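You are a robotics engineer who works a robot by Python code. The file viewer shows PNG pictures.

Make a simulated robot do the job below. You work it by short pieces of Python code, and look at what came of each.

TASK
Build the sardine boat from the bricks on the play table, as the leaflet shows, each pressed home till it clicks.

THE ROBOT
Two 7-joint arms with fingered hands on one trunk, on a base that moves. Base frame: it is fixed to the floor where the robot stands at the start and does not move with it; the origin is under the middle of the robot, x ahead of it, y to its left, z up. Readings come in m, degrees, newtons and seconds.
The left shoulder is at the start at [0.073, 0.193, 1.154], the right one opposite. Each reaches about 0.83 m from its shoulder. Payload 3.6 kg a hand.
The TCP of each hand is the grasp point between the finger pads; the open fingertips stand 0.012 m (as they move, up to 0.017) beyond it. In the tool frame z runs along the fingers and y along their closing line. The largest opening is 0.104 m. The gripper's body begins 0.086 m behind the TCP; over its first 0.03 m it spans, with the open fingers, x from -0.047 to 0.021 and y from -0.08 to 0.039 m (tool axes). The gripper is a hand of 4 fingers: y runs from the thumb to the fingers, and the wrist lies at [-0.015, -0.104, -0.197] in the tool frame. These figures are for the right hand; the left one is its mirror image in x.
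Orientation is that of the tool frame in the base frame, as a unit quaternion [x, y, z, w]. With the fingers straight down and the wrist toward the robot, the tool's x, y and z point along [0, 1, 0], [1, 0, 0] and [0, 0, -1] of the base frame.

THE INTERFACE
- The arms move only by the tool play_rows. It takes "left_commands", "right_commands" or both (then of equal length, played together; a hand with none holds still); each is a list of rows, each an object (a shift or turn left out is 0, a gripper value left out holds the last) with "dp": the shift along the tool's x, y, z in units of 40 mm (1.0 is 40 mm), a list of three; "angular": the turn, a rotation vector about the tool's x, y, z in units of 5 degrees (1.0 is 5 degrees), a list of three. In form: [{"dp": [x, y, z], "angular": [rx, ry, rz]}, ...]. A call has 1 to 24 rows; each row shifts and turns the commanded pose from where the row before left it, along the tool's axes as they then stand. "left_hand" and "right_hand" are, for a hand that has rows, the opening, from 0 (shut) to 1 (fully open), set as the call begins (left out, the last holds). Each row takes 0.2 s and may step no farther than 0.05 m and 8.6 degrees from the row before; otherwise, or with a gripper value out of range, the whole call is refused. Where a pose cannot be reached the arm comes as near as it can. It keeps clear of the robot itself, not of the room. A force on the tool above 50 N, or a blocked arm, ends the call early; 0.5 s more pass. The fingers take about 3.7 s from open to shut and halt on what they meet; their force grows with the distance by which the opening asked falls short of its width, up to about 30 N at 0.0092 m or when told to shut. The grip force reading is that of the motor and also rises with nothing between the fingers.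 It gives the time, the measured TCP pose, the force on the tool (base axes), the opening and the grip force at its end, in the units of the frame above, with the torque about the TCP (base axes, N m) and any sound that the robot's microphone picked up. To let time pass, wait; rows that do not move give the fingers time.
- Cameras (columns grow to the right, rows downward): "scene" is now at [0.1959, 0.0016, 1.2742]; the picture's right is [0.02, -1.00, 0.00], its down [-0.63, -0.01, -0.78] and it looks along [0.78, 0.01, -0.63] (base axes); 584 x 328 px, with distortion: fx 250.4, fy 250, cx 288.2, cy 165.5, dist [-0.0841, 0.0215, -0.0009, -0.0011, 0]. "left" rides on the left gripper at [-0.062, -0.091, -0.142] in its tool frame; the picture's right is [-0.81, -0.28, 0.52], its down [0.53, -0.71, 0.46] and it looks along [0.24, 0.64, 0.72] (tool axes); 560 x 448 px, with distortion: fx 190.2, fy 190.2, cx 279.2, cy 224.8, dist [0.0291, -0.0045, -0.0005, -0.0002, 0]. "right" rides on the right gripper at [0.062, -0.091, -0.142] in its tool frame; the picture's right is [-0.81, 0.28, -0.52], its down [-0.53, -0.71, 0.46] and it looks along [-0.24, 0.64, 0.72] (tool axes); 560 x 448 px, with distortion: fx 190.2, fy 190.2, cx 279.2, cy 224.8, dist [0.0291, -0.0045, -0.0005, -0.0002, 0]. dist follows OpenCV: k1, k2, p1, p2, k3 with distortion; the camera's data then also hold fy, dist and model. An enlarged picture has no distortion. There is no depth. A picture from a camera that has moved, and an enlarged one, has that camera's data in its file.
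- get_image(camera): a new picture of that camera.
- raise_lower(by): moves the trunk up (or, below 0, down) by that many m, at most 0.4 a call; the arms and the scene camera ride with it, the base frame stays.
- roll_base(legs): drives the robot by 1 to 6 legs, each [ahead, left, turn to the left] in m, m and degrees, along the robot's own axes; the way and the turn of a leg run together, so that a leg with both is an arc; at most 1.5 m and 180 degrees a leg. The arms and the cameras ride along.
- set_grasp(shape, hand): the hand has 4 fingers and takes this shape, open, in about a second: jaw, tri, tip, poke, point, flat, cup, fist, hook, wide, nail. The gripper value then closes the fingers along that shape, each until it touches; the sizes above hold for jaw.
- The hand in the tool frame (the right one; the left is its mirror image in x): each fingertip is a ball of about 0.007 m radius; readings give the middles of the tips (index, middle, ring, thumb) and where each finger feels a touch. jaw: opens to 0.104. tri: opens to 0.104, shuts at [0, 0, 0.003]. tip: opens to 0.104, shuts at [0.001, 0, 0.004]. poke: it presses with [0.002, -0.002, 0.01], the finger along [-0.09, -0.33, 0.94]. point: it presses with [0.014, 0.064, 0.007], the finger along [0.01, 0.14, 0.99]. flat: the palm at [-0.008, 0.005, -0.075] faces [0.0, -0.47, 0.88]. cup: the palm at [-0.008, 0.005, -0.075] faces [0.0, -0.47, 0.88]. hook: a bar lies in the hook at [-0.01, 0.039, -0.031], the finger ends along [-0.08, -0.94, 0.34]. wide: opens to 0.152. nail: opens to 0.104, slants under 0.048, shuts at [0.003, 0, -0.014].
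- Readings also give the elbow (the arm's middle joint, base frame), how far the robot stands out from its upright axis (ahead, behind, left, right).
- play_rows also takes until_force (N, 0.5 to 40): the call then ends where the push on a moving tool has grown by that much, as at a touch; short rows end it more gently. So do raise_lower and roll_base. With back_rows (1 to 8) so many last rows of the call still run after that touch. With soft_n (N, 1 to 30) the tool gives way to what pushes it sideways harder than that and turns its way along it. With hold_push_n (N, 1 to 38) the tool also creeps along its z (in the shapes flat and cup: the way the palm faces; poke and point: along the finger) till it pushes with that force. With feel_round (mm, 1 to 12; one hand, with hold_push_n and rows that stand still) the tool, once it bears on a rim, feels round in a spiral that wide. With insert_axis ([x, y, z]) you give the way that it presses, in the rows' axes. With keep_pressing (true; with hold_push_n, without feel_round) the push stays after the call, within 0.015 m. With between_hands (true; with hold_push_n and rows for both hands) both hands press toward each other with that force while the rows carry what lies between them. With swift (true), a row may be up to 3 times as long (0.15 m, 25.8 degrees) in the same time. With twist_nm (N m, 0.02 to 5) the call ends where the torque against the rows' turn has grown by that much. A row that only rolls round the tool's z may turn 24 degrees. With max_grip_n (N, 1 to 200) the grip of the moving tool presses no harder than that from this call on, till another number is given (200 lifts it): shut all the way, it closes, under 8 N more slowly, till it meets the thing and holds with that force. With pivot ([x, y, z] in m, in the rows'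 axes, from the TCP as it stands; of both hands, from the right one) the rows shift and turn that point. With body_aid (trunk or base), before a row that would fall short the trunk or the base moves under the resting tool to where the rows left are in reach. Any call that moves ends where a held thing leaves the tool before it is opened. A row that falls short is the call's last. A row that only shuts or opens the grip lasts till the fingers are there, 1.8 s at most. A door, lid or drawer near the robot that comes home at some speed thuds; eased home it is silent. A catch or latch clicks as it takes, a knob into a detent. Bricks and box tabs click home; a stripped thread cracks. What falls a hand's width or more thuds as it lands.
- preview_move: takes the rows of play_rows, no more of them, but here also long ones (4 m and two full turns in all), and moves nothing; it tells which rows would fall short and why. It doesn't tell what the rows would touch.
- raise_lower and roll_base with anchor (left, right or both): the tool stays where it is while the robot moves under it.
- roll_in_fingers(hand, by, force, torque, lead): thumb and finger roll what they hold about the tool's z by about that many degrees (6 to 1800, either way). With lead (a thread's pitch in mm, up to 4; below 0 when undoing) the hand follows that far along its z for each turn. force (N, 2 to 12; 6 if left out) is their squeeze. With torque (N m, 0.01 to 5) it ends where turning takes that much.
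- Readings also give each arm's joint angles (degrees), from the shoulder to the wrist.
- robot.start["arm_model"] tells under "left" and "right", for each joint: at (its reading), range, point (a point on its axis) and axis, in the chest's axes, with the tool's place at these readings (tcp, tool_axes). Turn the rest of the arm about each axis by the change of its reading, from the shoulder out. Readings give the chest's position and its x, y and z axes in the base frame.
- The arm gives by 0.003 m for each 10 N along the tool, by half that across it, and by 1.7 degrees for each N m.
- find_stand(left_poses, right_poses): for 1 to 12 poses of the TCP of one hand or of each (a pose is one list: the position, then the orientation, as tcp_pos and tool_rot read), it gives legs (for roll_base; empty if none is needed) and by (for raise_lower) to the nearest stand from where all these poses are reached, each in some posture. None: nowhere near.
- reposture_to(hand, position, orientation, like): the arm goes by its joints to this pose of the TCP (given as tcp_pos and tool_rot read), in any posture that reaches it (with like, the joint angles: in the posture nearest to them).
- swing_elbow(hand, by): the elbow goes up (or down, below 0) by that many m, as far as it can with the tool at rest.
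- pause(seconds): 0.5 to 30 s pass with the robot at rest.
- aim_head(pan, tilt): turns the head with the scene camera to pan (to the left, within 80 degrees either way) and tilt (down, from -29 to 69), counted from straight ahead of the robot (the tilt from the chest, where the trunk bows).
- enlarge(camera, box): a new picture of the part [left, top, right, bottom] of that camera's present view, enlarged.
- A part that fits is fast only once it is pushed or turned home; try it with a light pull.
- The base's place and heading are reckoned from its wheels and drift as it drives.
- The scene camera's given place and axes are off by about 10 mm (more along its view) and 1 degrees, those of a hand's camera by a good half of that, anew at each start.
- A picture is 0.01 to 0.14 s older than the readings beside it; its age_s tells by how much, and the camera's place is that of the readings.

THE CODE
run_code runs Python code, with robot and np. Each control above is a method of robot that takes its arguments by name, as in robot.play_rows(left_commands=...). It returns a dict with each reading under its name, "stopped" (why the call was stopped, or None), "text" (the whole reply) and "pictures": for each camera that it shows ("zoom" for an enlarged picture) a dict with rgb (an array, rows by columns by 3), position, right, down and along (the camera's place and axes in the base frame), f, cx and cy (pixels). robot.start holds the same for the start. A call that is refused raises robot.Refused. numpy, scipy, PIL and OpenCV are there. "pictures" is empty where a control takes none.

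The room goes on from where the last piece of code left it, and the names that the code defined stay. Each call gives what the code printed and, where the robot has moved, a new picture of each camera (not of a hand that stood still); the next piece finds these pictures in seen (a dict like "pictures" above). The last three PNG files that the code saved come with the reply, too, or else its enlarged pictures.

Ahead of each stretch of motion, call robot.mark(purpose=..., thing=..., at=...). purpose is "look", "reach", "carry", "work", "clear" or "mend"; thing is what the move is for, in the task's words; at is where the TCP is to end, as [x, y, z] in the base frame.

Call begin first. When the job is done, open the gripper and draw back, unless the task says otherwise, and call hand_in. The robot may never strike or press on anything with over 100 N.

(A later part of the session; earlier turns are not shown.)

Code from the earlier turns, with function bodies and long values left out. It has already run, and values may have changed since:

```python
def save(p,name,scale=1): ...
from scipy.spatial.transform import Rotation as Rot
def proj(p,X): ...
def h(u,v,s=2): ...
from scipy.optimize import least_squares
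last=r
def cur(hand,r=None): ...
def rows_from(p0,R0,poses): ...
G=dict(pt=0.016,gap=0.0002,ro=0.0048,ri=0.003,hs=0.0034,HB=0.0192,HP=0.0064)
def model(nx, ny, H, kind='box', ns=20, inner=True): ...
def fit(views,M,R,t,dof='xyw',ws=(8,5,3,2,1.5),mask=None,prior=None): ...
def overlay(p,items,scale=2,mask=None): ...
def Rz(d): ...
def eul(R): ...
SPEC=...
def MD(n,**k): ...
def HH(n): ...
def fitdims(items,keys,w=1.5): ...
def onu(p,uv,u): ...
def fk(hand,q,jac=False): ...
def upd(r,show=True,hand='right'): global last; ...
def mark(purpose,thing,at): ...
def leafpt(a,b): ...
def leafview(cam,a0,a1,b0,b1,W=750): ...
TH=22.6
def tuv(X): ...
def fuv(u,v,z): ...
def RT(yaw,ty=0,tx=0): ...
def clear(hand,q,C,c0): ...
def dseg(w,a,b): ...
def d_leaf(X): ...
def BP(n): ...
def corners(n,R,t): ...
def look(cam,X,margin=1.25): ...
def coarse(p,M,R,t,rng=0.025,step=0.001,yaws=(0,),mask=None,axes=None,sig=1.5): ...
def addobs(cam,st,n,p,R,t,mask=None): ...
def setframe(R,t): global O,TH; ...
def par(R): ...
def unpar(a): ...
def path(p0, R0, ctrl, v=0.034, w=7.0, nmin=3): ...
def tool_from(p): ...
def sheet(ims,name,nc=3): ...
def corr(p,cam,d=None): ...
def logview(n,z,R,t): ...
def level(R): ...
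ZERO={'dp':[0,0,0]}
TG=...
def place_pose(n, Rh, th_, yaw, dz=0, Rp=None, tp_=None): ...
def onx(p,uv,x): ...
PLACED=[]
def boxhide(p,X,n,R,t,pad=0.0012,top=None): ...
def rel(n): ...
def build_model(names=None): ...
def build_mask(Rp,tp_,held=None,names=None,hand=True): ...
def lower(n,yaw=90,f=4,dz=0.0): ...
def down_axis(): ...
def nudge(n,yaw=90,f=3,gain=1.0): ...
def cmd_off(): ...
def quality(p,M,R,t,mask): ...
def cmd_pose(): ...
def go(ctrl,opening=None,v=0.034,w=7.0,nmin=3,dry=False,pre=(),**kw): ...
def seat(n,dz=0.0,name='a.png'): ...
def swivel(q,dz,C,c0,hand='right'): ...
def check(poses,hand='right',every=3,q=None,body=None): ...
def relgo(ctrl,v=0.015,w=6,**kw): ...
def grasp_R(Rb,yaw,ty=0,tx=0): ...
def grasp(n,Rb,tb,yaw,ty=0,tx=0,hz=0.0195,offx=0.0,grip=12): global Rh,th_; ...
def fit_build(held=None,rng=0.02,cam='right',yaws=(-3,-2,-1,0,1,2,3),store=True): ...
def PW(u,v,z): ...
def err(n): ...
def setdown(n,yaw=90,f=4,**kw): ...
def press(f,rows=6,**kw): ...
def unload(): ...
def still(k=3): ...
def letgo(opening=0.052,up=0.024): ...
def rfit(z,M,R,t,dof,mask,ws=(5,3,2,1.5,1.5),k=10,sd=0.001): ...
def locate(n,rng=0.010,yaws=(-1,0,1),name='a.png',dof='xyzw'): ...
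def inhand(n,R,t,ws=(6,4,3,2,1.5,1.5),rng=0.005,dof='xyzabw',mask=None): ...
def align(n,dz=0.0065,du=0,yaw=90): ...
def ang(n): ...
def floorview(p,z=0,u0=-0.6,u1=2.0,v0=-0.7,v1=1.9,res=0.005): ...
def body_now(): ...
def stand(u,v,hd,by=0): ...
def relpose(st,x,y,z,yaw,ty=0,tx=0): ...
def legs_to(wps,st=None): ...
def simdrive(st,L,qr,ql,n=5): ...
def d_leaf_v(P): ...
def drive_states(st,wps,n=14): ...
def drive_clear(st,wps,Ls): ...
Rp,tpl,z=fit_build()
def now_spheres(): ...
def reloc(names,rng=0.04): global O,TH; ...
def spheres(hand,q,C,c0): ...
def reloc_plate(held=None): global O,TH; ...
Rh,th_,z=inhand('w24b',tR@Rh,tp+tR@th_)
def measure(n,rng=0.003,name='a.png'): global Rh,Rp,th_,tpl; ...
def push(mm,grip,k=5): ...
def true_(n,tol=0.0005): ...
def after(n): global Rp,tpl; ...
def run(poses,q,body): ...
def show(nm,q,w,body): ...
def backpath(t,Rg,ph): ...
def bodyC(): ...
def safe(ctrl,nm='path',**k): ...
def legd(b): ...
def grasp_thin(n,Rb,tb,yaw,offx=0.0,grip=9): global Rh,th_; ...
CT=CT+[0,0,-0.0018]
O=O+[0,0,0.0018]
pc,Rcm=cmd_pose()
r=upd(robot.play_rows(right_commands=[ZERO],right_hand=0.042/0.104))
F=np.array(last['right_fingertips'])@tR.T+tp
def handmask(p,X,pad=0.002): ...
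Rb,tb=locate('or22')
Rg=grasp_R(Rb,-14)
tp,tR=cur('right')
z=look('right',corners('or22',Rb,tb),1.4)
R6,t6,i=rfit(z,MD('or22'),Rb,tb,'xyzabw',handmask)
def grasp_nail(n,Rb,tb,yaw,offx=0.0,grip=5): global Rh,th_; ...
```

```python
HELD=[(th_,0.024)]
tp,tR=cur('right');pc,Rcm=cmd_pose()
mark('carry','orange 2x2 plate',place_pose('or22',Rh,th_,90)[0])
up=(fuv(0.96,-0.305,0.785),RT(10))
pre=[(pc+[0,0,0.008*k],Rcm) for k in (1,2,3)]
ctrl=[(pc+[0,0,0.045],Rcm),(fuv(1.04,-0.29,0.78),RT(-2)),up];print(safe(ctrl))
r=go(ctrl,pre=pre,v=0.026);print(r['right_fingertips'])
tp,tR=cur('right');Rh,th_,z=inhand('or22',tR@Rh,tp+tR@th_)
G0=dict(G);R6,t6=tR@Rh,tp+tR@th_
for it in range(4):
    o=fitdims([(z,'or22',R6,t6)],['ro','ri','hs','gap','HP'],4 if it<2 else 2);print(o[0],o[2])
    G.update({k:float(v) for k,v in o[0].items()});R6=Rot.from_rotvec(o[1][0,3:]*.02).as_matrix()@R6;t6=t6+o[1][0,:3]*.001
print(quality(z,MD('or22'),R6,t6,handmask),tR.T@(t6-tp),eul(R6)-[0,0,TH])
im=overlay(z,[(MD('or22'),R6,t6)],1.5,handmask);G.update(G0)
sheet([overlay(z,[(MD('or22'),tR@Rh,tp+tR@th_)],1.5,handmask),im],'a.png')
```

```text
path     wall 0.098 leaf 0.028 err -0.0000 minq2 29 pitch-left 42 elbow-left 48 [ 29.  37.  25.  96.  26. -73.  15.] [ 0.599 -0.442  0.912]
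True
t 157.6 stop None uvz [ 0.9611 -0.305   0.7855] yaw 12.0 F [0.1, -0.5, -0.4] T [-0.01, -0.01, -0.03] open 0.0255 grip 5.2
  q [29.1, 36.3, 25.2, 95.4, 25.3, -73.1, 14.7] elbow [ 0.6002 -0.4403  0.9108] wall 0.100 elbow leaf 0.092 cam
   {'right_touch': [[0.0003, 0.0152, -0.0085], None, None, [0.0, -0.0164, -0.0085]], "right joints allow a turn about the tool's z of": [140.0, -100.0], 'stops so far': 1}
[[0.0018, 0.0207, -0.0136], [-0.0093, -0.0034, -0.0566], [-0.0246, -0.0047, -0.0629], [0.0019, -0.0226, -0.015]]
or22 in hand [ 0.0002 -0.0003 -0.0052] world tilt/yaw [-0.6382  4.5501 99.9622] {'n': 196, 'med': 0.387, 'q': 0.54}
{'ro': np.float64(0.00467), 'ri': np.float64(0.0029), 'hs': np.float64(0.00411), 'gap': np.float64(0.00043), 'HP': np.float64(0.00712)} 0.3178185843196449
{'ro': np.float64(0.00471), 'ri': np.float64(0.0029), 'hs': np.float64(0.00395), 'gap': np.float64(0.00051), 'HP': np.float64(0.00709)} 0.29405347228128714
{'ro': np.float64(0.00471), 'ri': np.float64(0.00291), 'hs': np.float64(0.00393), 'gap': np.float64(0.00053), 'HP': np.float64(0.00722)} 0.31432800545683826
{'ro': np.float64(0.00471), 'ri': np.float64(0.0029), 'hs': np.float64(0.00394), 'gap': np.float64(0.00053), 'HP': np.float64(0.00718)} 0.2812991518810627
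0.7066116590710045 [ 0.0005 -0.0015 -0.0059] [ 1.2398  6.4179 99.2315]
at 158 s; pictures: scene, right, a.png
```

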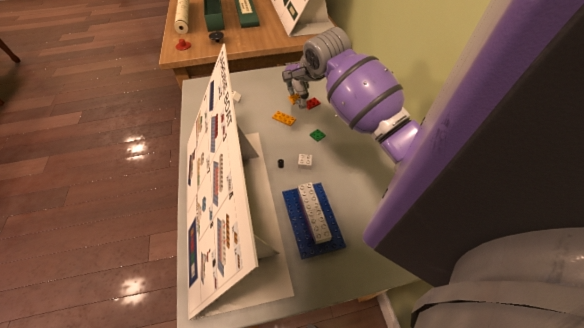

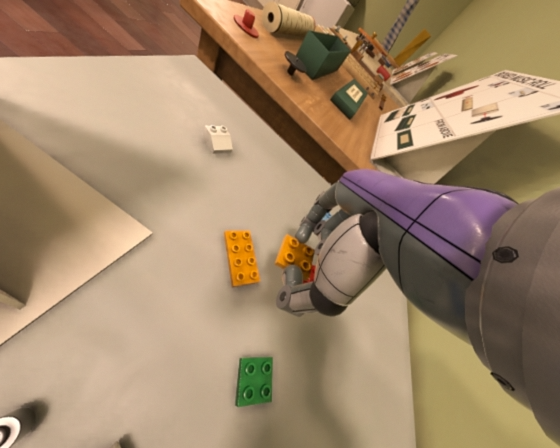

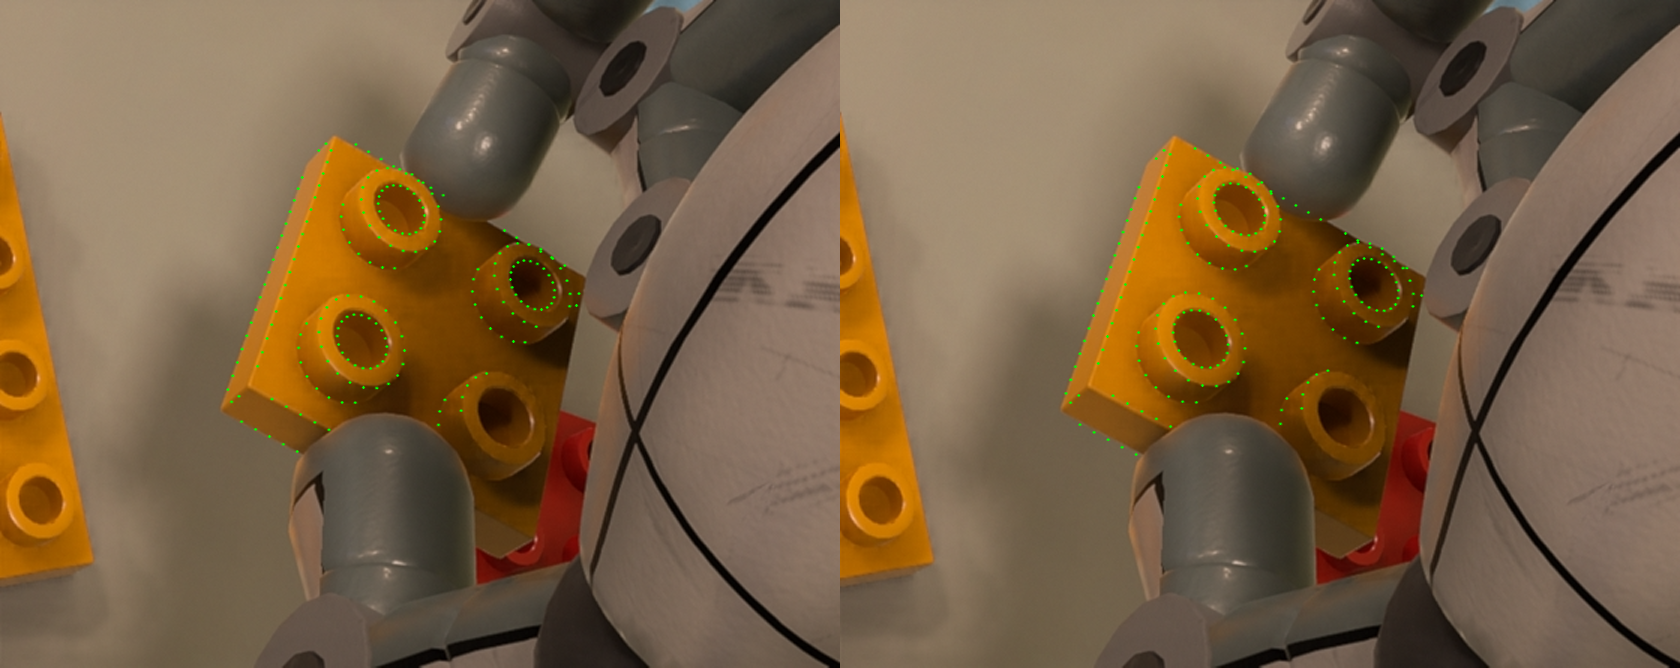

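```python
nomask=lambda p,X:np.ones(len(X),bool)
its=[]
for n in ('or24','green'):
    R,t=locate(n,name=None);zz=look('right',corners(n,R,t),1.2);its.append([zz,n,R,t])
for start in (dict(ri=0.0029,ro=0.0047,hs=0.0045,gap=0.0002,HP=0.0064),):
    G.update(start)
    for it in range(3):
        for a in its: a[2],a[3],i=rfit(a[0],MD(a[1]),a[2],a[3],'xyzabw',nomask,k=6);print(a[1],tuv(a[3]),eul(a[2]),i)
        o=fitdims(its,['ro','ri','hs','gap','HP'],2);print(o[0],o[2]);G.update({k:float(v) for k,v in o[0].items()})
G1=dict(G);G.update(G0)
a=G['pt']-0.0002
uv=[h(334,135,1.5),h(248,387,1.5),h(533,537,1.5),h(585,275,1.5),h(221,409,1.5),h(308,163,1.5)]
for hp in (0.0064,):
    P=np.array([[a,-a,hp],[a,a,hp],[-a,a,hp],[-a,-a,hp],[a,a,0],[a,-a,0]]);R0_,t0_=tR@Rh,tp+tR@th_
    print(proj(z,P@R0_.T+t0_)-uv)
    so=least_squares(lambda x:(proj(z,(P*[1,1,1+x[6]])@(Rot.from_rotvec(x[3:6]).as_matrix()@R0_).T+t0_+x[:3])-uv).ravel(),np.zeros(7));print(so.x,so.fun,eul(Rot.from_rotvec(so.x[3:6]).as_matrix()@R0_)-[0,0,TH])
G.update(G1);sheet([overlay(a[0],[(MD(a[1]),a[2],a[3])],1.5) for a in its],'a.png');G.update(G0)
save(z,'b.png',2)
```

```text
or24 [ 0.9636 -0.2717  0.7224] diff [ 0.0006 -0.0007 -0.0013] yaw 45.60 {'n': 540, 'med': 0.483, 'q': 0.59}
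green [ 0.8783 -0.3476  0.7238] diff [-0.0007  0.0004  0.0001] yaw 118.83 {'n': 271, 'med': 0.488, 'q': 0.55}
or24 [ 0.9638 -0.2716  0.7219] [ 0.3103 -0.4636 70.4059] {'n': 557, 'med': 0.279, 'q': 0.67}
green [ 0.8786 -0.3486  0.7218] [  0.4264   0.4926 143.3548] {'n': 295, 'med': 0.485, 'q': 0.64}
{'ro': np.float64(0.00464), 'ri': np.float64(0.00293), 'hs': np.float64(0.00425), 'gap': np.float64(0.0003), 'HP': np.float64(0.00595)} 0.2609439952646348
or24 [ 0.9632 -0.2716  0.7235] [ 0.4025  0.1737 70.1759] {'n': 561, 'med': 0.251, 'q': 0.78}
green [ 0.8783 -0.3478  0.7238] [  0.1517  -0.1143 143.4085] {'n': 293, 'med': 0.25, 'q': 0.79}
{'ro': np.float64(0.00464), 'ri': np.float64(0.00293), 'hs': np.float64(0.00423), 'gap': np.float64(0.0003), 'HP': np.float64(0.00593)} 0.25480642304084666
or24 [ 0.9632 -0.2715  0.7236] [ 0.4456  0.1914 70.1801] {'n': 561, 'med': 0.25, 'q': 0.78}
green [ 0.8783 -0.3477  0.7239] [  0.1141  -0.1594 143.4111] {'n': 293, 'med': 0.252, 'q': 0.79}
{'ro': np.float64(0.00464), 'ri': np.float64(0.00293), 'hs': np.float64(0.00423), 'gap': np.float64(0.0003), 'HP': np.float64(0.00594)} 0.2541320742840391
[[ 1.1107 -2.5274]
 [ 0.118   0.2654]
 [-2.4574  1.7915]
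 [-1.0765 -0.0001]
 [-1.7285  0.9838]
 [-0.7501 -3.0344]]
[ 0.0005 -0.0002 -0.0001 -0.0366 -0.0034 -0.0082 -0.0527] [-0.0396  0.0951 -0.1018 -0.4252 -0.0512 -0.2416 -0.0076  0.2783  0.1146  0.7285  0.0944 -0.4319] [ 0.3907  6.3884 99.5904]
at 158 s; pictures: a.png, b.png
```

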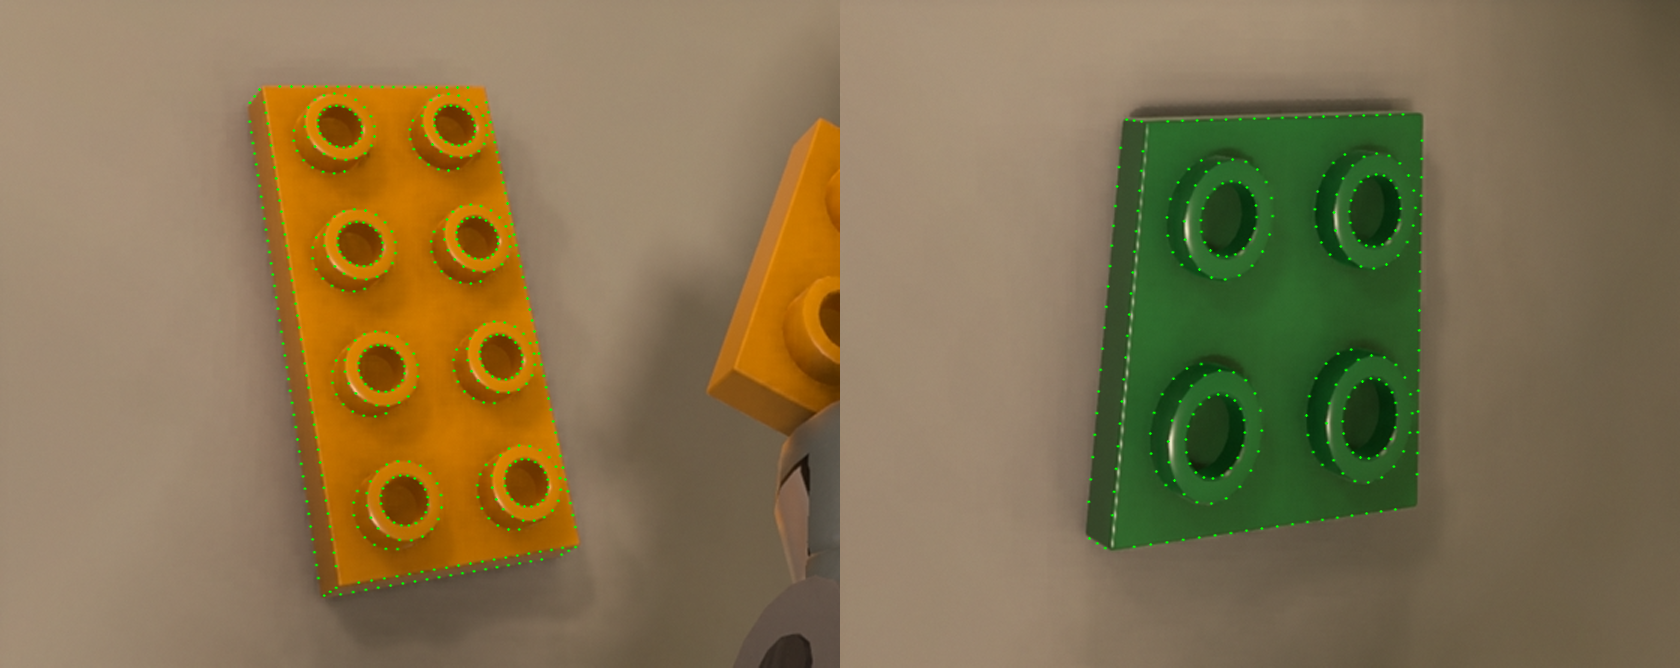

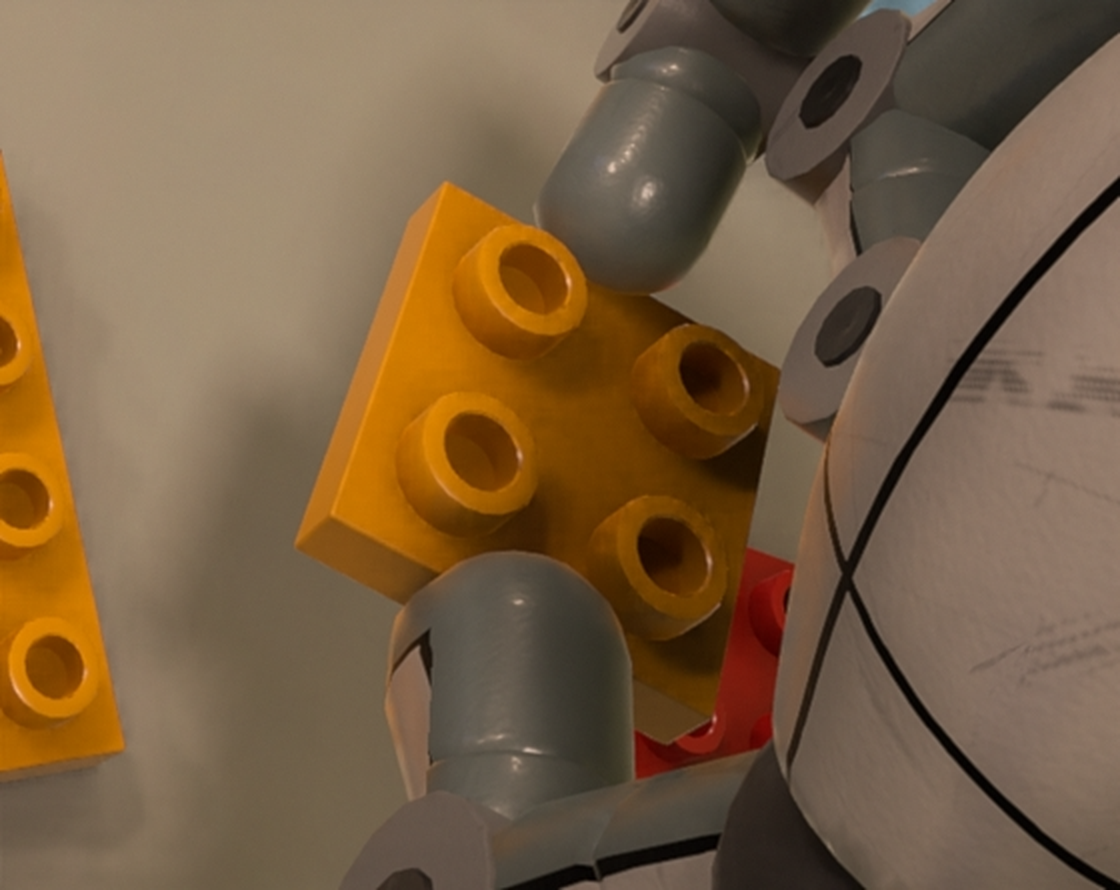

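```python
G.update(ro=0.00464,ri=0.00288,hs=0.00423,gap=0.0003)
def MD(n,**k):
    s=SPEC[n];M=model(s[0],s[1],G[s[2]],s[3],**k);M[M[:,12]==1,2]+=0.0004 if s[2]=='HP' else 0.00015;return M
_hm=handmask
def handmask(p,X,pad=None): return _hm(p,X,(-0.001 if last['right_shape']=='nail' else 0.002) if pad is None else pad)
Rh,th_,z=inhand('or22',tR@Rh,tp+tR@th_)
st0=body_now()
ph,Rt=place_pose('or22',Rh,th_,90,0.01);print(par(Rt))
R2_,t2_=BP('or24');Rg2=grasp_R(R2_,-44);ph2=PW(*TG['or24'])+[0,0,.02]
R3_,t3_=BP('green');Rg3=grasp_R(R3_,29);ph3=PW(*TG['green'])+[0,0,.02]
for ST3,sw in [((0.185,-0.175,42.5),0),((0.185,-0.175,42.5),-0.025),((0.2,-0.15,36),-0.025),((0.2,-0.15,36),0)]:
    print(ST3,sw,legd(ST3));bd=stand(*ST3);q=last['right_joint angles']
    if sw: q=swivel(q,sw,*bd)
    a,b,_=fk('right',q);up=(bd[0]@a+bd[1],bd[0]@b);print(tuv(up[0]))
    for nm,ps in [('place',path(*up,[(ph+Rz(TH)@[.04,-.02,.035],RT(85)),(ph,Rt)])),('or24',path(ph,Rt,[(fuv(.9,-.33,.79),RT(-10)),(t2_+[0,0,.03],Rg2),(t2_+[0,0,-.01],Rg2)])),('place',backpath(t2_-[0,0,.02],Rg2,ph2)),('green',path(ph2,RT(92),[(t3_+[0,0,.07],Rg3),(t3_+[0,0,-.01],Rg3)])),('place',backpath(t3_-[0,0,.02],Rg3,ph3))]:
        q,w=run(ps,q,bd);show(nm,q,w,bd)
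```

```text
or22 in hand [ 0.0004 -0.0012 -0.0061] world tilt/yaw [ 0.8271  6.4489 99.376 ] {'n': 239, 'med': 0.251, 'q': 0.68}
[117.1103  -0.8928   6.4399  -0.0502]
(0.185, -0.175, 42.5) 0 0.3435462123208463
[ 0.8804 -0.2573  0.7877]
  place    wall 0.055 leaf 0.055 err -0.0000 minq2 37 pitch-left 31 elbow-left 42 [  3.  45.  33. 100.  87. -84. -63.] [ 0.472 -0.484  0.957]
  or24     wall 0.056 leaf 0.031 err -0.0000 minq2 29 pitch-left 32 elbow-left 43 [ 61.  29.  13.  50. -16. -71.  65.] [ 0.598 -0.273  0.944]
  place    wall 0.024 leaf 0.017 err -0.0000 minq2 30 pitch-left 36 elbow-left 26 [-12.  40.  40. 118.  85. -76. -59.] [ 0.417 -0.516  0.974]
  green    wall 0.025 leaf 0.074 err -0.0000 minq2 40 pitch-left 40 elbow-left 27 [ 17.  45.  28.  74.  58. -52. -22.] [ 0.51  -0.448  0.945]
  place    wall 0.018 leaf 0.056 err -0.0000 minq2 39 pitch-left 39 elbow-left 22 [-15.  39.  42. 122.  85. -76. -58.] [ 0.405 -0.522  0.978]
(0.185, -0.175, 42.5) -0.025 0.3435462123208463
[ 0.8804 -0.2573  0.7877]
  place    wall 0.096 leaf 0.055 err -0.0000 minq2 26 pitch-left 19 elbow-left 42 [ 12.  35.  38. 100.  77. -96. -65.] [ 0.462 -0.443  0.916]
  or24     wall 0.098 leaf 0.023 err -0.0000 minq2 23 pitch-left 19 elbow-left 43 [ 63.  23.  27.  50. -29. -68.  58.] [ 0.592 -0.245  0.94 ]
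  place    wall 0.076 leaf 0.017 err -0.0000 minq2 21 pitch-left 23 elbow-left 26 [  1.  29.  44. 118.  76. -92. -62.] [ 0.402 -0.464  0.916]
  green    wall 0.078 leaf 0.074 err -0.0000 minq2 29 pitch-left 23 elbow-left 27 [ 27.  34.  41.  74.  45. -64. -32.] [ 0.505 -0.397  0.908]
  place    wall 0.075 leaf 0.056 err -0.0000 minq2 27 pitch-left 22 elbow-left 22 [ -1.  27.  45. 122.  76. -93. -61.] [ 0.388 -0.465  0.916]
(0.2, -0.15, 36) -0.025 0.32067740799750766
[ 0.8816 -0.3105  0.7877]
  place    wall 0.101 leaf 0.081 err -0.0000 minq2 26 pitch-left 18 elbow-left 42 [ 16.  36.  31. 101.  77. -97. -65.] [ 0.461 -0.438  0.914]
  or24     wall 0.103 leaf 0.023 err -0.0000 minq2 19 pitch-left 19 elbow-left 42 [ 64.  19.  23.  52. -29. -69.  57.] [ 0.591 -0.241  0.935]
  place    wall 0.082 leaf 0.017 err -0.0000 minq2 18 pitch-left 22 elbow-left 26 [  4.  31.  38. 118.  76. -93. -63.] [ 0.401 -0.458  0.915]
  green    wall 0.084 leaf 0.074 err -0.0000 minq2 31 pitch-left 22 elbow-left 27 [ 31.  33.  35.  75.  45. -64. -33.] [ 0.506 -0.392  0.906]
  place    wall 0.081 leaf 0.056 err -0.0000 minq2 29 pitch-left 21 elbow-left 22 [  1.  29.  40. 122.  76. -94. -62.] [ 0.387 -0.459  0.914]
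(0.2, -0.15, 36) 0 0.32067740799750766
[ 0.8816 -0.3105  0.7877]
  place    wall 0.058 leaf 0.081 err -0.0000 minq2 37 pitch-left 31 elbow-left 42 [  9.  46.  26. 101.  87. -84. -63.] [ 0.471 -0.48   0.956]
  or24     wall 0.060 leaf 0.031 err -0.0000 minq2 25 pitch-left 32 elbow-left 42 [ 62.  25.   9.  52. -17. -71.  64.] [ 0.596 -0.27   0.94 ]
  place    wall 0.029 leaf 0.017 err -0.0000 minq2 26 pitch-left 36 elbow-left 26 [ -8.  43.  35. 118.  85. -77. -60.] [ 0.415 -0.511  0.972]
  green    wall 0.030 leaf 0.074 err -0.0000 minq2 43 pitch-left 39 elbow-left 27 [ 23.  45.  21.  75.  57. -53. -23.] [ 0.509 -0.443  0.942]
  place    wall 0.023 leaf 0.056 err -0.0000 minq2 42 pitch-left 39 elbow-left 22 [-12.  42.  37. 122.  85. -76. -59.] [ 0.402 -0.517  0.977]
at 158 s; pictures: 592_zoom.png
```

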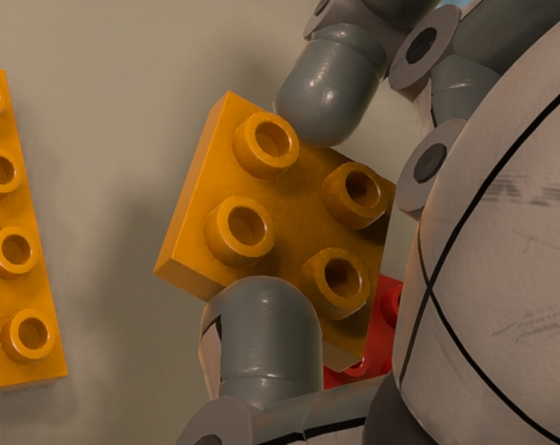

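```python
ST3=(0.2,-0.155,36)
print(drive_clear(body_now(),[ST3],now_spheres()))
r=upd(robot.roll_base(legs=legs_to([ST3])))
reloc(['or24','w22','slope','blue'],rng=0.025)
tp,tR=cur('right');Rh,th_,z=inhand('or22',tR@Rh,tp+tR@th_)
ph,Rt=place_pose('or22',Rh,th_,90,0.011)
ctrl=[(tp+Rz(TH)@[-0.04,0,0.02],RT(20)),(ph+Rz(TH)@[.015,-.01,.03],Rt),(ph,Rt)]
if safe(ctrl):
    r=go(ctrl,v=0.026);measure('or22',name='b.png')
```

```text
[0.0913 0.0874 0.5053]
t 159.3 stop None uvz [ 0.8866 -0.3228  0.7857] yaw 5.1 F [-0.7, -0.2, 0.2] T [-0.02, -0.03, -0.02] open 0.0255 grip 4.5
  q [29.2, 36.4, 25.2, 95.2, 25.4, -73.2, 14.7] elbow [ 0.5098 -0.415   0.9122] wall 0.125 elbow leaf 0.098 cam
   {'right_touch': [[0.0005, 0.0144, -0.0087], None, None, [-0.0005, -0.0164, -0.0094]], 'stops so far': 1}
or24 [ 0.0014 -0.0027  0.    ] -0.07766524342826386 {'n': 561, 'med': 0.252, 'q': 0.79}
w22 [ 0.0003 -0.0018  0.0013] 0.045067333636566786 {'n': 258, 'med': 0.257, 'q': 0.73}
slope [ 0.0025 -0.0026  0.    ] -0.25919216708436466 {'n': 225, 'med': 0.252, 'q': 0.64}
blue [ 0.0014 -0.0029  0.    ] -0.2876094655117143 {'n': 325, 'med': 0.255, 'q': 0.78}
TH 24.345313635264798 O [-0.0232 -0.0018 -0.0027] res 0.0009078699634000875 (np.float64(0.2019701285426942), np.float64(-0.16157969731079896), np.float64(36.054686364735204))
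or22 in hand [ 0.0005 -0.0013 -0.0062] world tilt/yaw [ 1.1532  6.4332 92.7842] {'n': 242, 'med': 0.249, 'q': 0.7}
  path     wall 0.052 leaf 0.092 err -0.0000 minq2 37 pitch-left 29 elbow-left 40 [ 10.  45.  25. 102.  85. -85. -62.] [ 0.473 -0.485  0.949]
t 162.8 stop None uvz [ 0.6975 -0.2631  0.7739] yaw 94.3 F [0.3, 0.1, -0.1] T [0.01, 0.0, 0.0] open 0.0252 grip 5.1
  q [10.5, 44.9, 25.2, 102.2, 85.3, -86.0, -61.7] elbow [ 0.4726 -0.4823  0.9466] wall 0.057 elbow leaf 0.099 tips
   {'right_touch': [[-0.001, 0.015, -0.0085], None, None, [-0.0013, -0.0169, -0.0077]], "right joints allow a turn about the tool's z of": [320.0, -140.0], 'stops so far': 1}
plate moved [-0.0023 -0.0043 -0.0002] [-0.1675  0.1214  0.5158] {'n': 2524, 'med': 0.252} q 0.71 (next best 0.59)
or22 in hand [-0.0005 -0.0014 -0.0055] world tilt/yaw [  -3.0297    2.9531 -175.182 ] {'n': 248, 'med': 0.274, 'q': 0.7}
>> brick minus its place (mm) [ 4.5068  3.6856 11.0628] deg [-3.1923  3.0813  2.3666]
at 163 s; pictures: scene, right, left, a.png, b.png
```

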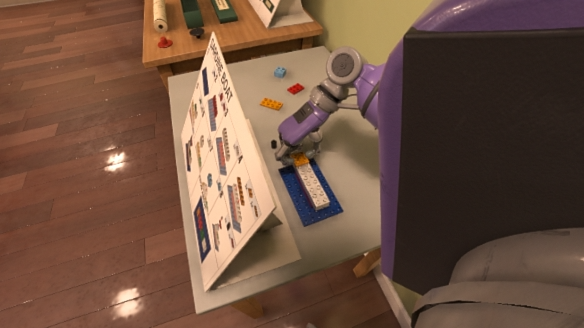

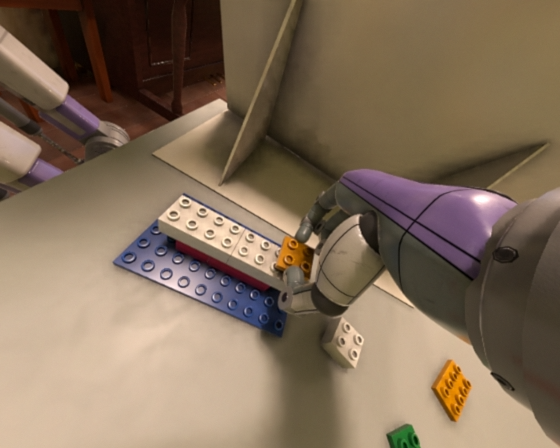

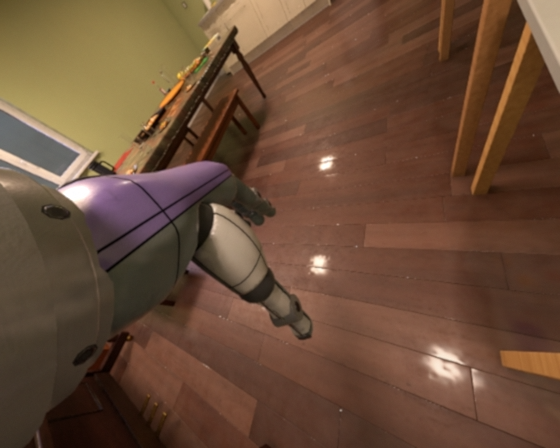

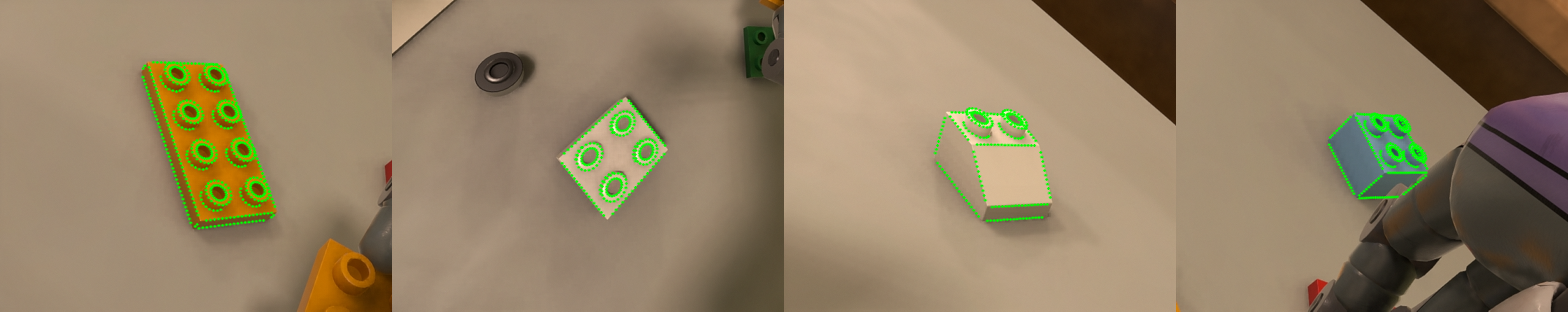

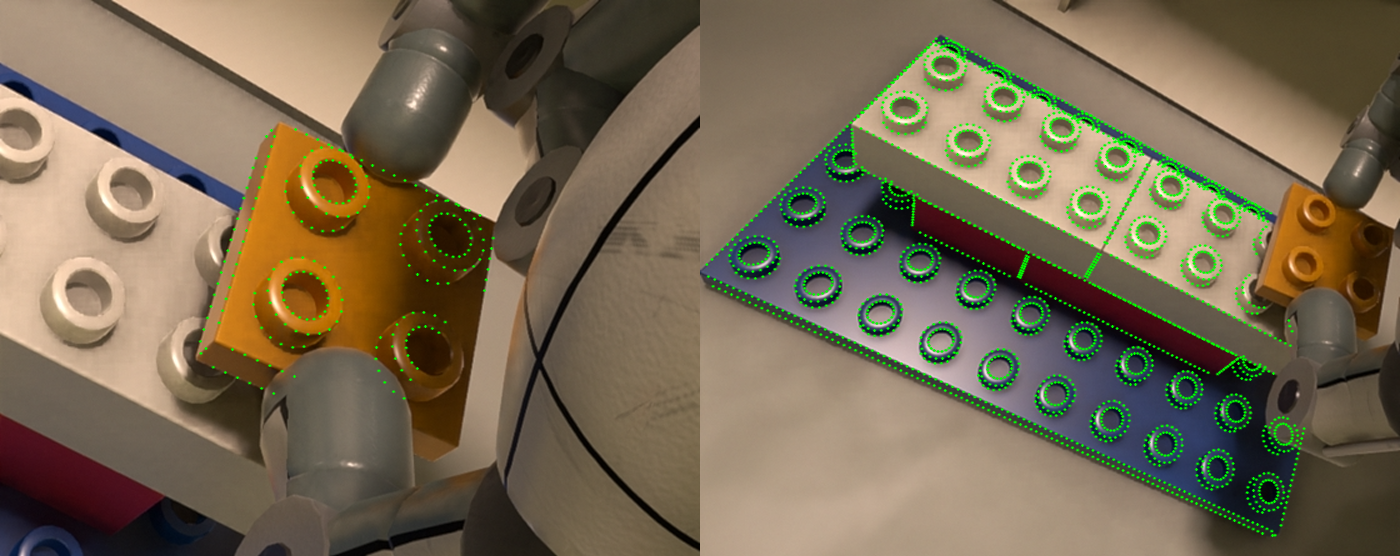

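```python
align('or22',dz=0.007)
mark('work','orange 2x2 plate',place_pose('or22',Rh,th_,90,0,Rp,tpl)[0])
r=setdown('or22',f=3);measure('or22');print(r['right_fingertips'])
```

```text
t 164.0 stop None uvz [ 0.6908 -0.2682  0.7695] yaw 92.0 F [0.2, -0.6, 0.1] T [0.0, -0.01, 0.03] open 0.0264 grip 4.8
  q [10.3, 45.8, 23.9, 102.6, 83.5, -86.4, -56.9] elbow [ 0.4744 -0.4836  0.9486] wall 0.055 elbow leaf 0.097 tips
   {'right_touch': [[-0.0017, 0.0149, -0.0093], None, None, [-0.0011, -0.0177, -0.008]], "right joints allow a turn about the tool's z of": [310.0, -150.0], 'stops so far': 1}
plate moved [-0.0015  0.0001 -0.0002] [-0.1291  0.1007 -0.0509] {'n': 2406, 'med': 0.251} q 0.71 (next best 0.58)
or22 in hand [ 0.0002 -0.0012 -0.0059] world tilt/yaw [  -0.5808   -0.5932 -179.8806] {'n': 254, 'med': 0.264, 'q': 0.73}
>> brick minus its place (mm) [-1.3415 -0.6633  7.2691] deg [-0.7138 -0.4976 -2.2713]
t 165.2 stop None uvz [ 0.6943 -0.2666  0.7662] yaw 94.2 F [-0.2, -0.7, 2.5] T [0.06, -0.03, 0.04] open 0.0268 grip 5.1
  q [11.5, 46.6, 22.0, 101.6, 83.2, -86.7, -58.6] elbow [ 0.4822 -0.4827  0.951 ] wall 0.057 elbow leaf 0.097 tips
   {'left_mean force': [0.07, 0.13, -0.19], 'right_mean force': [-0.11, 0.17, 0.11], 'right_touch': [[-0.0007, 0.0144, -0.009], None, None, [-0.0009, -0.017, -0.0076]], "right joints allow a turn about the tool's z of": [310.0, -140.0], 'stops so far': 1}
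plate moved [ 0.0021  0.0013 -0.    ] [-0.0976  0.0597  0.0728] {'n': 2397, 'med': 0.251} q 0.71 (next best 0.58)
or22 in hand [ 0.0003 -0.0013 -0.0061] world tilt/yaw [   0.2277   -0.4111 -177.7425] {'n': 254, 'med': 0.259, 'q': 0.72}
>> brick minus its place (mm) [-0.0361 -0.382   4.0828] deg [ 0.1299 -0.3517 -0.2065]
[[0.0014, 0.0197, -0.0138], [-0.0093, -0.0034, -0.0566], [-0.0246, -0.0047, -0.0629], [0.0024, -0.0216, -0.0151]]
at 165 s; pictures: scene, right, a.png
```

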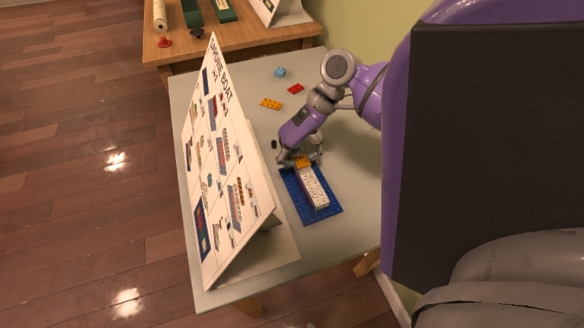

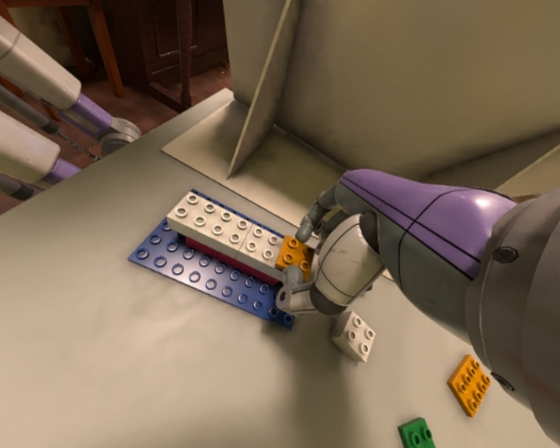

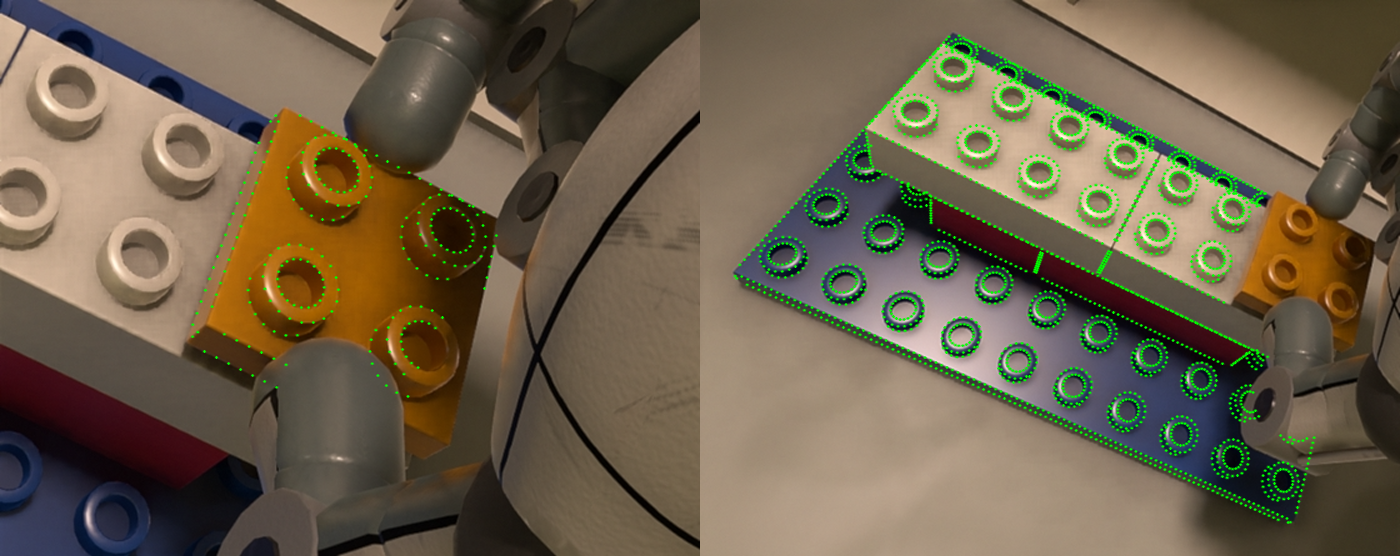

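```python
r=push(12,18)
def after(n,dz=0):
    global Rp,tpl
    R,t=rel(n);Rp,tpl,z=fit_build((n,Rp@R,tpl+Rp@t));seat(n,dz)
def seat(n,dz=0.0,name='a.png'):
    R0,t0=rel(n);R0=Rp@R0;t0=tpl+Rp@t0
    z=look('right',corners(n,R0,t0),1.5);mk=build_mask(Rp,tpl,names=[k for k in PLACED if k!=n]);c=[]
    for d in (0,0.0015,0.003):
        R,t,i=fit([z],MD(n),R0,t0+[0,0,d],'zab',ws=(6,4,3,2,1.5,1.5),mask=mk);c.append((quality(z,MD(n),R,t,mk),R,t,i))
    q,R,t,i=max(c,key=lambda a:a[0]);nz=Rp.T@R[:,2]
    print('>>',n,'on grid: height (mm) %.2f'%(1000*(Rp.T@(t-tpl)-TG[n])[2]),'slope up toward +u,+v (deg)',-np.degrees(nz[:2]).round(2),i,'q %.2f'%q)
    if name: sheet([overlay(z,[(MD(n),R,t)],1.25,mk),overlay(z,[],1.25)],name)
after('or22')
```

```text
t 166.4 stop None uvz [ 0.6945 -0.2678  0.7615] yaw 94.0 F [0.6, -4.7, 18.1] T [-0.01, 0.0, -0.02] open 0.0268 grip 17.9
  q [11.7, 46.3, 21.5, 100.8, 82.8, -86.0, -59.3] elbow [ 0.4827 -0.481   0.9494] wall 0.058 elbow leaf 0.097 tips
   {'right_touch': [[0.0002, 0.0154, -0.009], None, None, [-0.0013, -0.0169, -0.0093]], "right joints allow a turn about the tool's z of": [310.0, -140.0], 'heard': 'click', 'stops so far': 1}
[[0.0038, 0.0202, -0.0145], [-0.0079, -0.0028, -0.0576], [-0.025, -0.0034, -0.0661], [0.0031, -0.0218, -0.015]]
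plate moved [-0.0008 -0.0014  0.0006] [-0.1309  0.0452  0.0431] {'n': 2366, 'med': 0.252} q 0.70 (next best 0.58)
>> or22 on grid: height (mm) 0.03 slope up toward +u,+v (deg) [-0.34  0.29] {'n': 252, 'med': 0.464} q 0.66
at 166 s; pictures: scene, right, a.png
```

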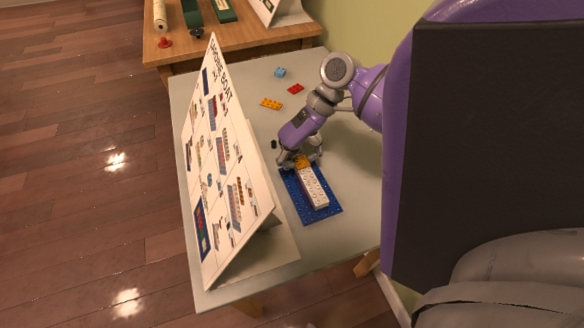

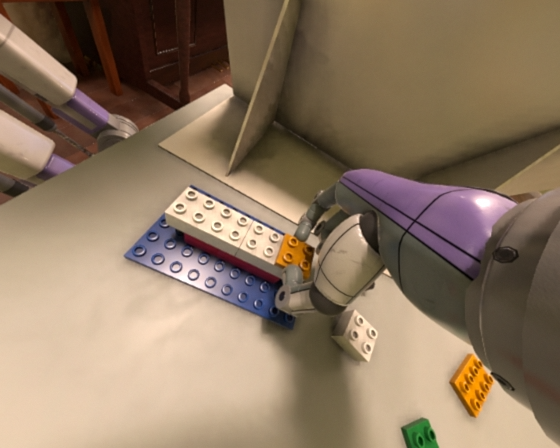

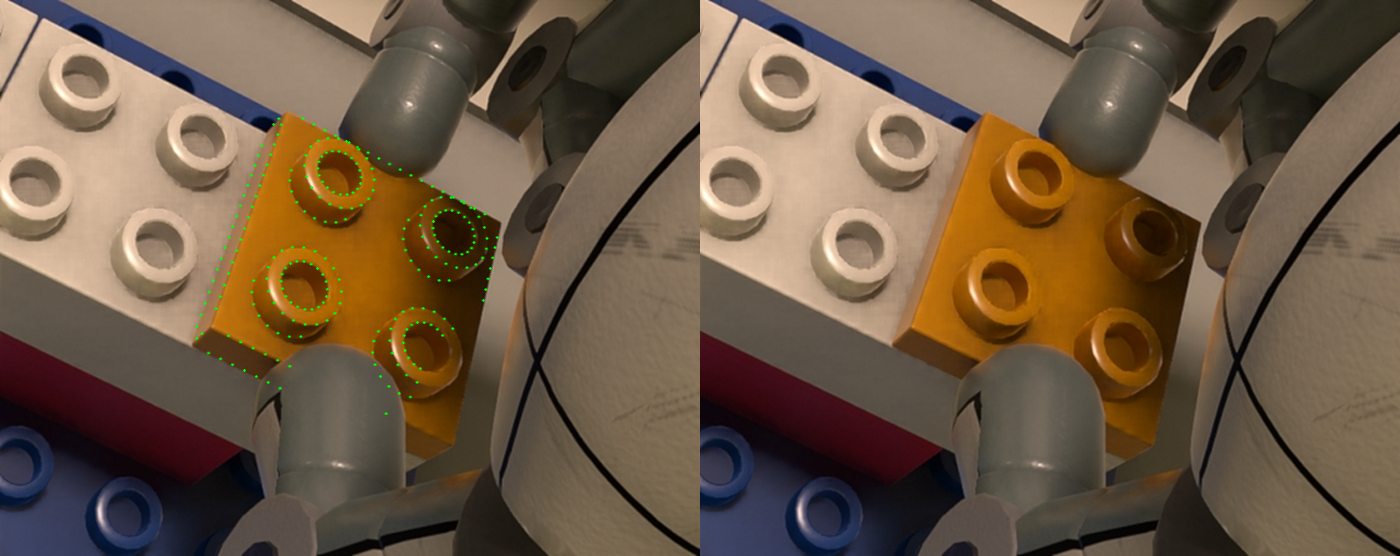

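```python
PLACED.append('or22');HELD=[]
mark('clear','orange 2x2 plate',cur('right')[0]+[0,0,0.02])
r=unload();r=letgo(opening=0.042,up=0.016)
tp,tR=cur('right');R,t=BP('or24');Rg=grasp_R(R,-44);pg=t+[0,0,0.02]
mark('reach','orange 2x4 plate',t-[0,0,0.007])
ctrl=[(tp+[0,0,0.015],tR),(fuv(.92,-.33,.78),RT(-15)),(pg+[0,0,0.012],Rg),(pg,Rg)]
if safe(ctrl):
    r=go(ctrl);Rb,tb=locate('or24')
```

```text
t 167.3 stop None uvz [ 0.6939 -0.2679  0.7621] yaw 93.9 F [0.1, 0.5, 0.0] T [-0.04, -0.01, -0.03] open 0.0248 grip 18.2
  q [11.2, 46.4, 22.0, 101.5, 82.9, -86.1, -59.0] elbow [ 0.4807 -0.481   0.9507] wall 0.056 elbow leaf 0.096 tips
   {'right_touch': [[-0.0001, 0.0145, -0.0078], None, None, [0.0001, -0.0173, -0.0079]], "right joints allow a turn about the tool's z of": [310.0, -140.0], 'stops so far': 1}
t 169.7 stop None uvz [ 0.6928 -0.2668  0.7784] yaw 93.9 F [-0.6, -1.3, 0.1] T [0.01, 0.0, 0.02] open 0.0423 grip 0.1
  q [10.7, 47.3, 23.6, 103.5, 84.1, -87.3, -57.1] elbow [ 0.4825 -0.4867  0.9559] wall 0.053 elbow leaf 0.097 tips
   {"right joints allow a turn about the tool's z of": [310.0, -150.0], 'stops so far': 1}
  path     wall 0.052 leaf 0.022 err -0.0000 minq2 26 pitch-left 28 elbow-left 40 [ 62.  26.   8.  59. -16. -78.  62.] [ 0.598 -0.282  0.936]
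t 174.6 stop None uvz [ 0.9629 -0.2701  0.7415] yaw -42.6 F [0.0, 0.3, -0.6] T [0.0, 0.0, -0.01] open 0.0423 grip 0.1
  q [61.9, 25.1, 9.0, 58.8, -16.8, -77.8, 61.9] elbow [ 0.5955 -0.2792  0.9362] wall 0.251 upper leaf 0.023 wrist
   {"right joints allow a turn about the tool's z of": [30.0, -100.0], 'stops so far': 1}
or24 [ 0.9622 -0.2718  0.7222] diff [-0.0008 -0.0008 -0.0015] yaw 45.44 {'n': 423, 'med': 0.276, 'q': 0.69}
at 175 s; pictures: scene, right, a.png
```

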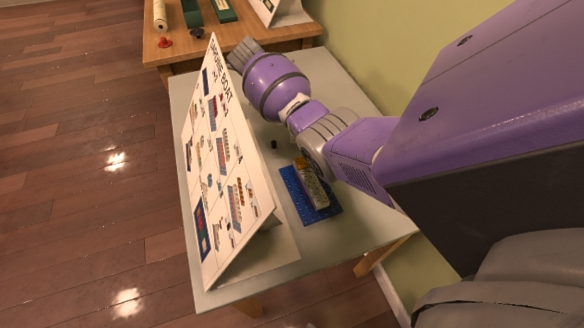

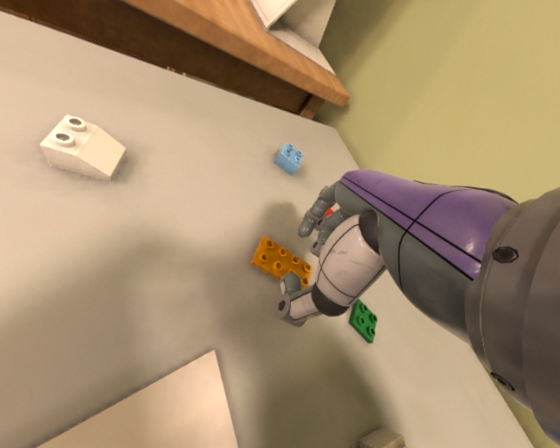

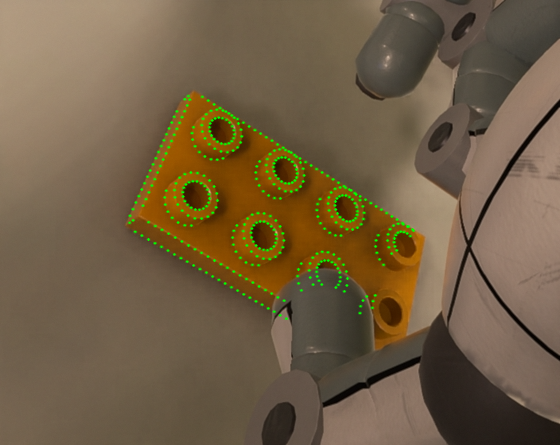

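```python
def grasp_nail(n,Rb,tb,yaw,offx=0.0,grip=6):
    global Rh,th_
    F=np.array(last['right_fingertips']);m=(F[0]+F[3])/2
    Rg=grasp_R(Rb,yaw);ofs=np.array([0,0,-0.0035])+(offx-0.0005)*Rg[:,0]-m[1]*Rg[:,1];pg=tb+ofs
    r=relgo([(pg+[0,0,0.012],Rg),(pg,Rg)],v=0.012)
    if r['stopped']: return
    Rh,th_,z=inhand(n,Rb,tb,ws=(5,4,3,2,1.5,1.5));tp,tR=cur('right');d=tR@th_+ofs;print('left to go',d);d[2]=-max(0,th_[2]+0.0058)
    Rb,tb=tR@Rh,tp+tR@th_
    r=upd(robot.play_rows(right_commands=rows_from(tp,tR,[(tp+d,tR)])+[ZERO]*2,hold_push_n=3));print(r['right_fingertips'])
    r=upd(robot.play_rows(right_commands=[ZERO]*6,right_hand=0,max_grip_n=grip,hold_push_n=3));print(r['right_fingertips'])
    Rh,th_,z=inhand(n,Rb,tb,ws=(6,5,4,3,2,1.5,1.5))
    tp,tR=cur('right');sheet([overlay(z,[(MD(n),tR@Rh,tp+tR@th_)],1.25,handmask),overlay(z,[],1.25)],'a.png')
grasp_nail('or24',Rb,tb,-44)
```

```text
t 175.6 stop None uvz [ 0.9614 -0.2732  0.7219] yaw -43.0 F [0.2, -0.7, -0.6] T [-0.01, 0.02, -0.04] open 0.0423 grip 0.1
  q [62.0, 24.8, 9.1, 54.6, -17.2, -74.4, 63.4] elbow [ 0.5952 -0.2793  0.9352] wall 0.251 upper leaf 0.035 wrist
   {"right joints allow a turn about the tool's z of": [30.0, -100.0], 'stops so far': 1}
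or24 in hand [ 0.002  -0.0008 -0.0023] world tilt/yaw [ 0.134   0.0354 45.7481] {'n': 430, 'med': 0.265, 'q': 0.67}
left to go [ 0.0003  0.0015 -0.0012]
t 176.7 stop None uvz [ 0.9627 -0.2727  0.7155] yaw -43.0 F [-0.4, -1.8, 3.5] T [-0.02, -0.02, 0.03] open 0.0424 grip 0.1
  q [62.4, 24.6, 8.8, 53.0, -17.7, -73.1, 64.1] elbow [ 0.5975 -0.2768  0.9405] wall 0.251 upper leaf 0.033 wrist
   {'left_mean force': [0.0, 0.01, -0.23], 'right_mean force': [-0.47, -0.53, 2.05], 'right_touch': [[0.0053, 0.025, -0.0074], None, None, [-0.0019, -0.0229, -0.0069]], "right joints allow a turn about the tool's z of": [20.0, -100.0], 'stops so far': 1}
[[0.0008, 0.0277, -0.0145], [-0.009, -0.0048, -0.0467], [-0.0251, -0.0065, -0.0552], [0.0013, -0.0284, -0.0148]]
t 178.9 stop None uvz [ 0.9626 -0.2725  0.7151] yaw -43.0 F [-1.6, -0.6, 3.4] T [-0.02, -0.01, -0.03] open 0.0276 grip 6.0
  q [62.4, 24.6, 8.8, 53.0, -17.6, -73.1, 64.1] elbow [ 0.5975 -0.2768  0.9405] wall 0.251 upper leaf 0.033 wrist
   {'left_mean force': [0.12, -0.02, -0.08], 'right_mean force': [-0.32, -0.02, 2.89], 'right_touch': [[0.0009, 0.0146, -0.0101], None, None, [-0.0005, -0.016, -0.0097]], "right joints allow a turn about the tool's z of": [20.0, -100.0], 'stops so far': 1}
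[[0.0035, 0.0199, -0.0137], [-0.009, -0.0029, -0.0578], [-0.0254, -0.0052, -0.0653], [0.0023, -0.0225, -0.0151]]
or24 in hand [ 0.0008 -0.0007 -0.0077] world tilt/yaw [ 0.047  -0.1049 45.8406] {'n': 375, 'med': 0.283, 'q': 0.67}
at 179 s; pictures: scene, right, a.png
```

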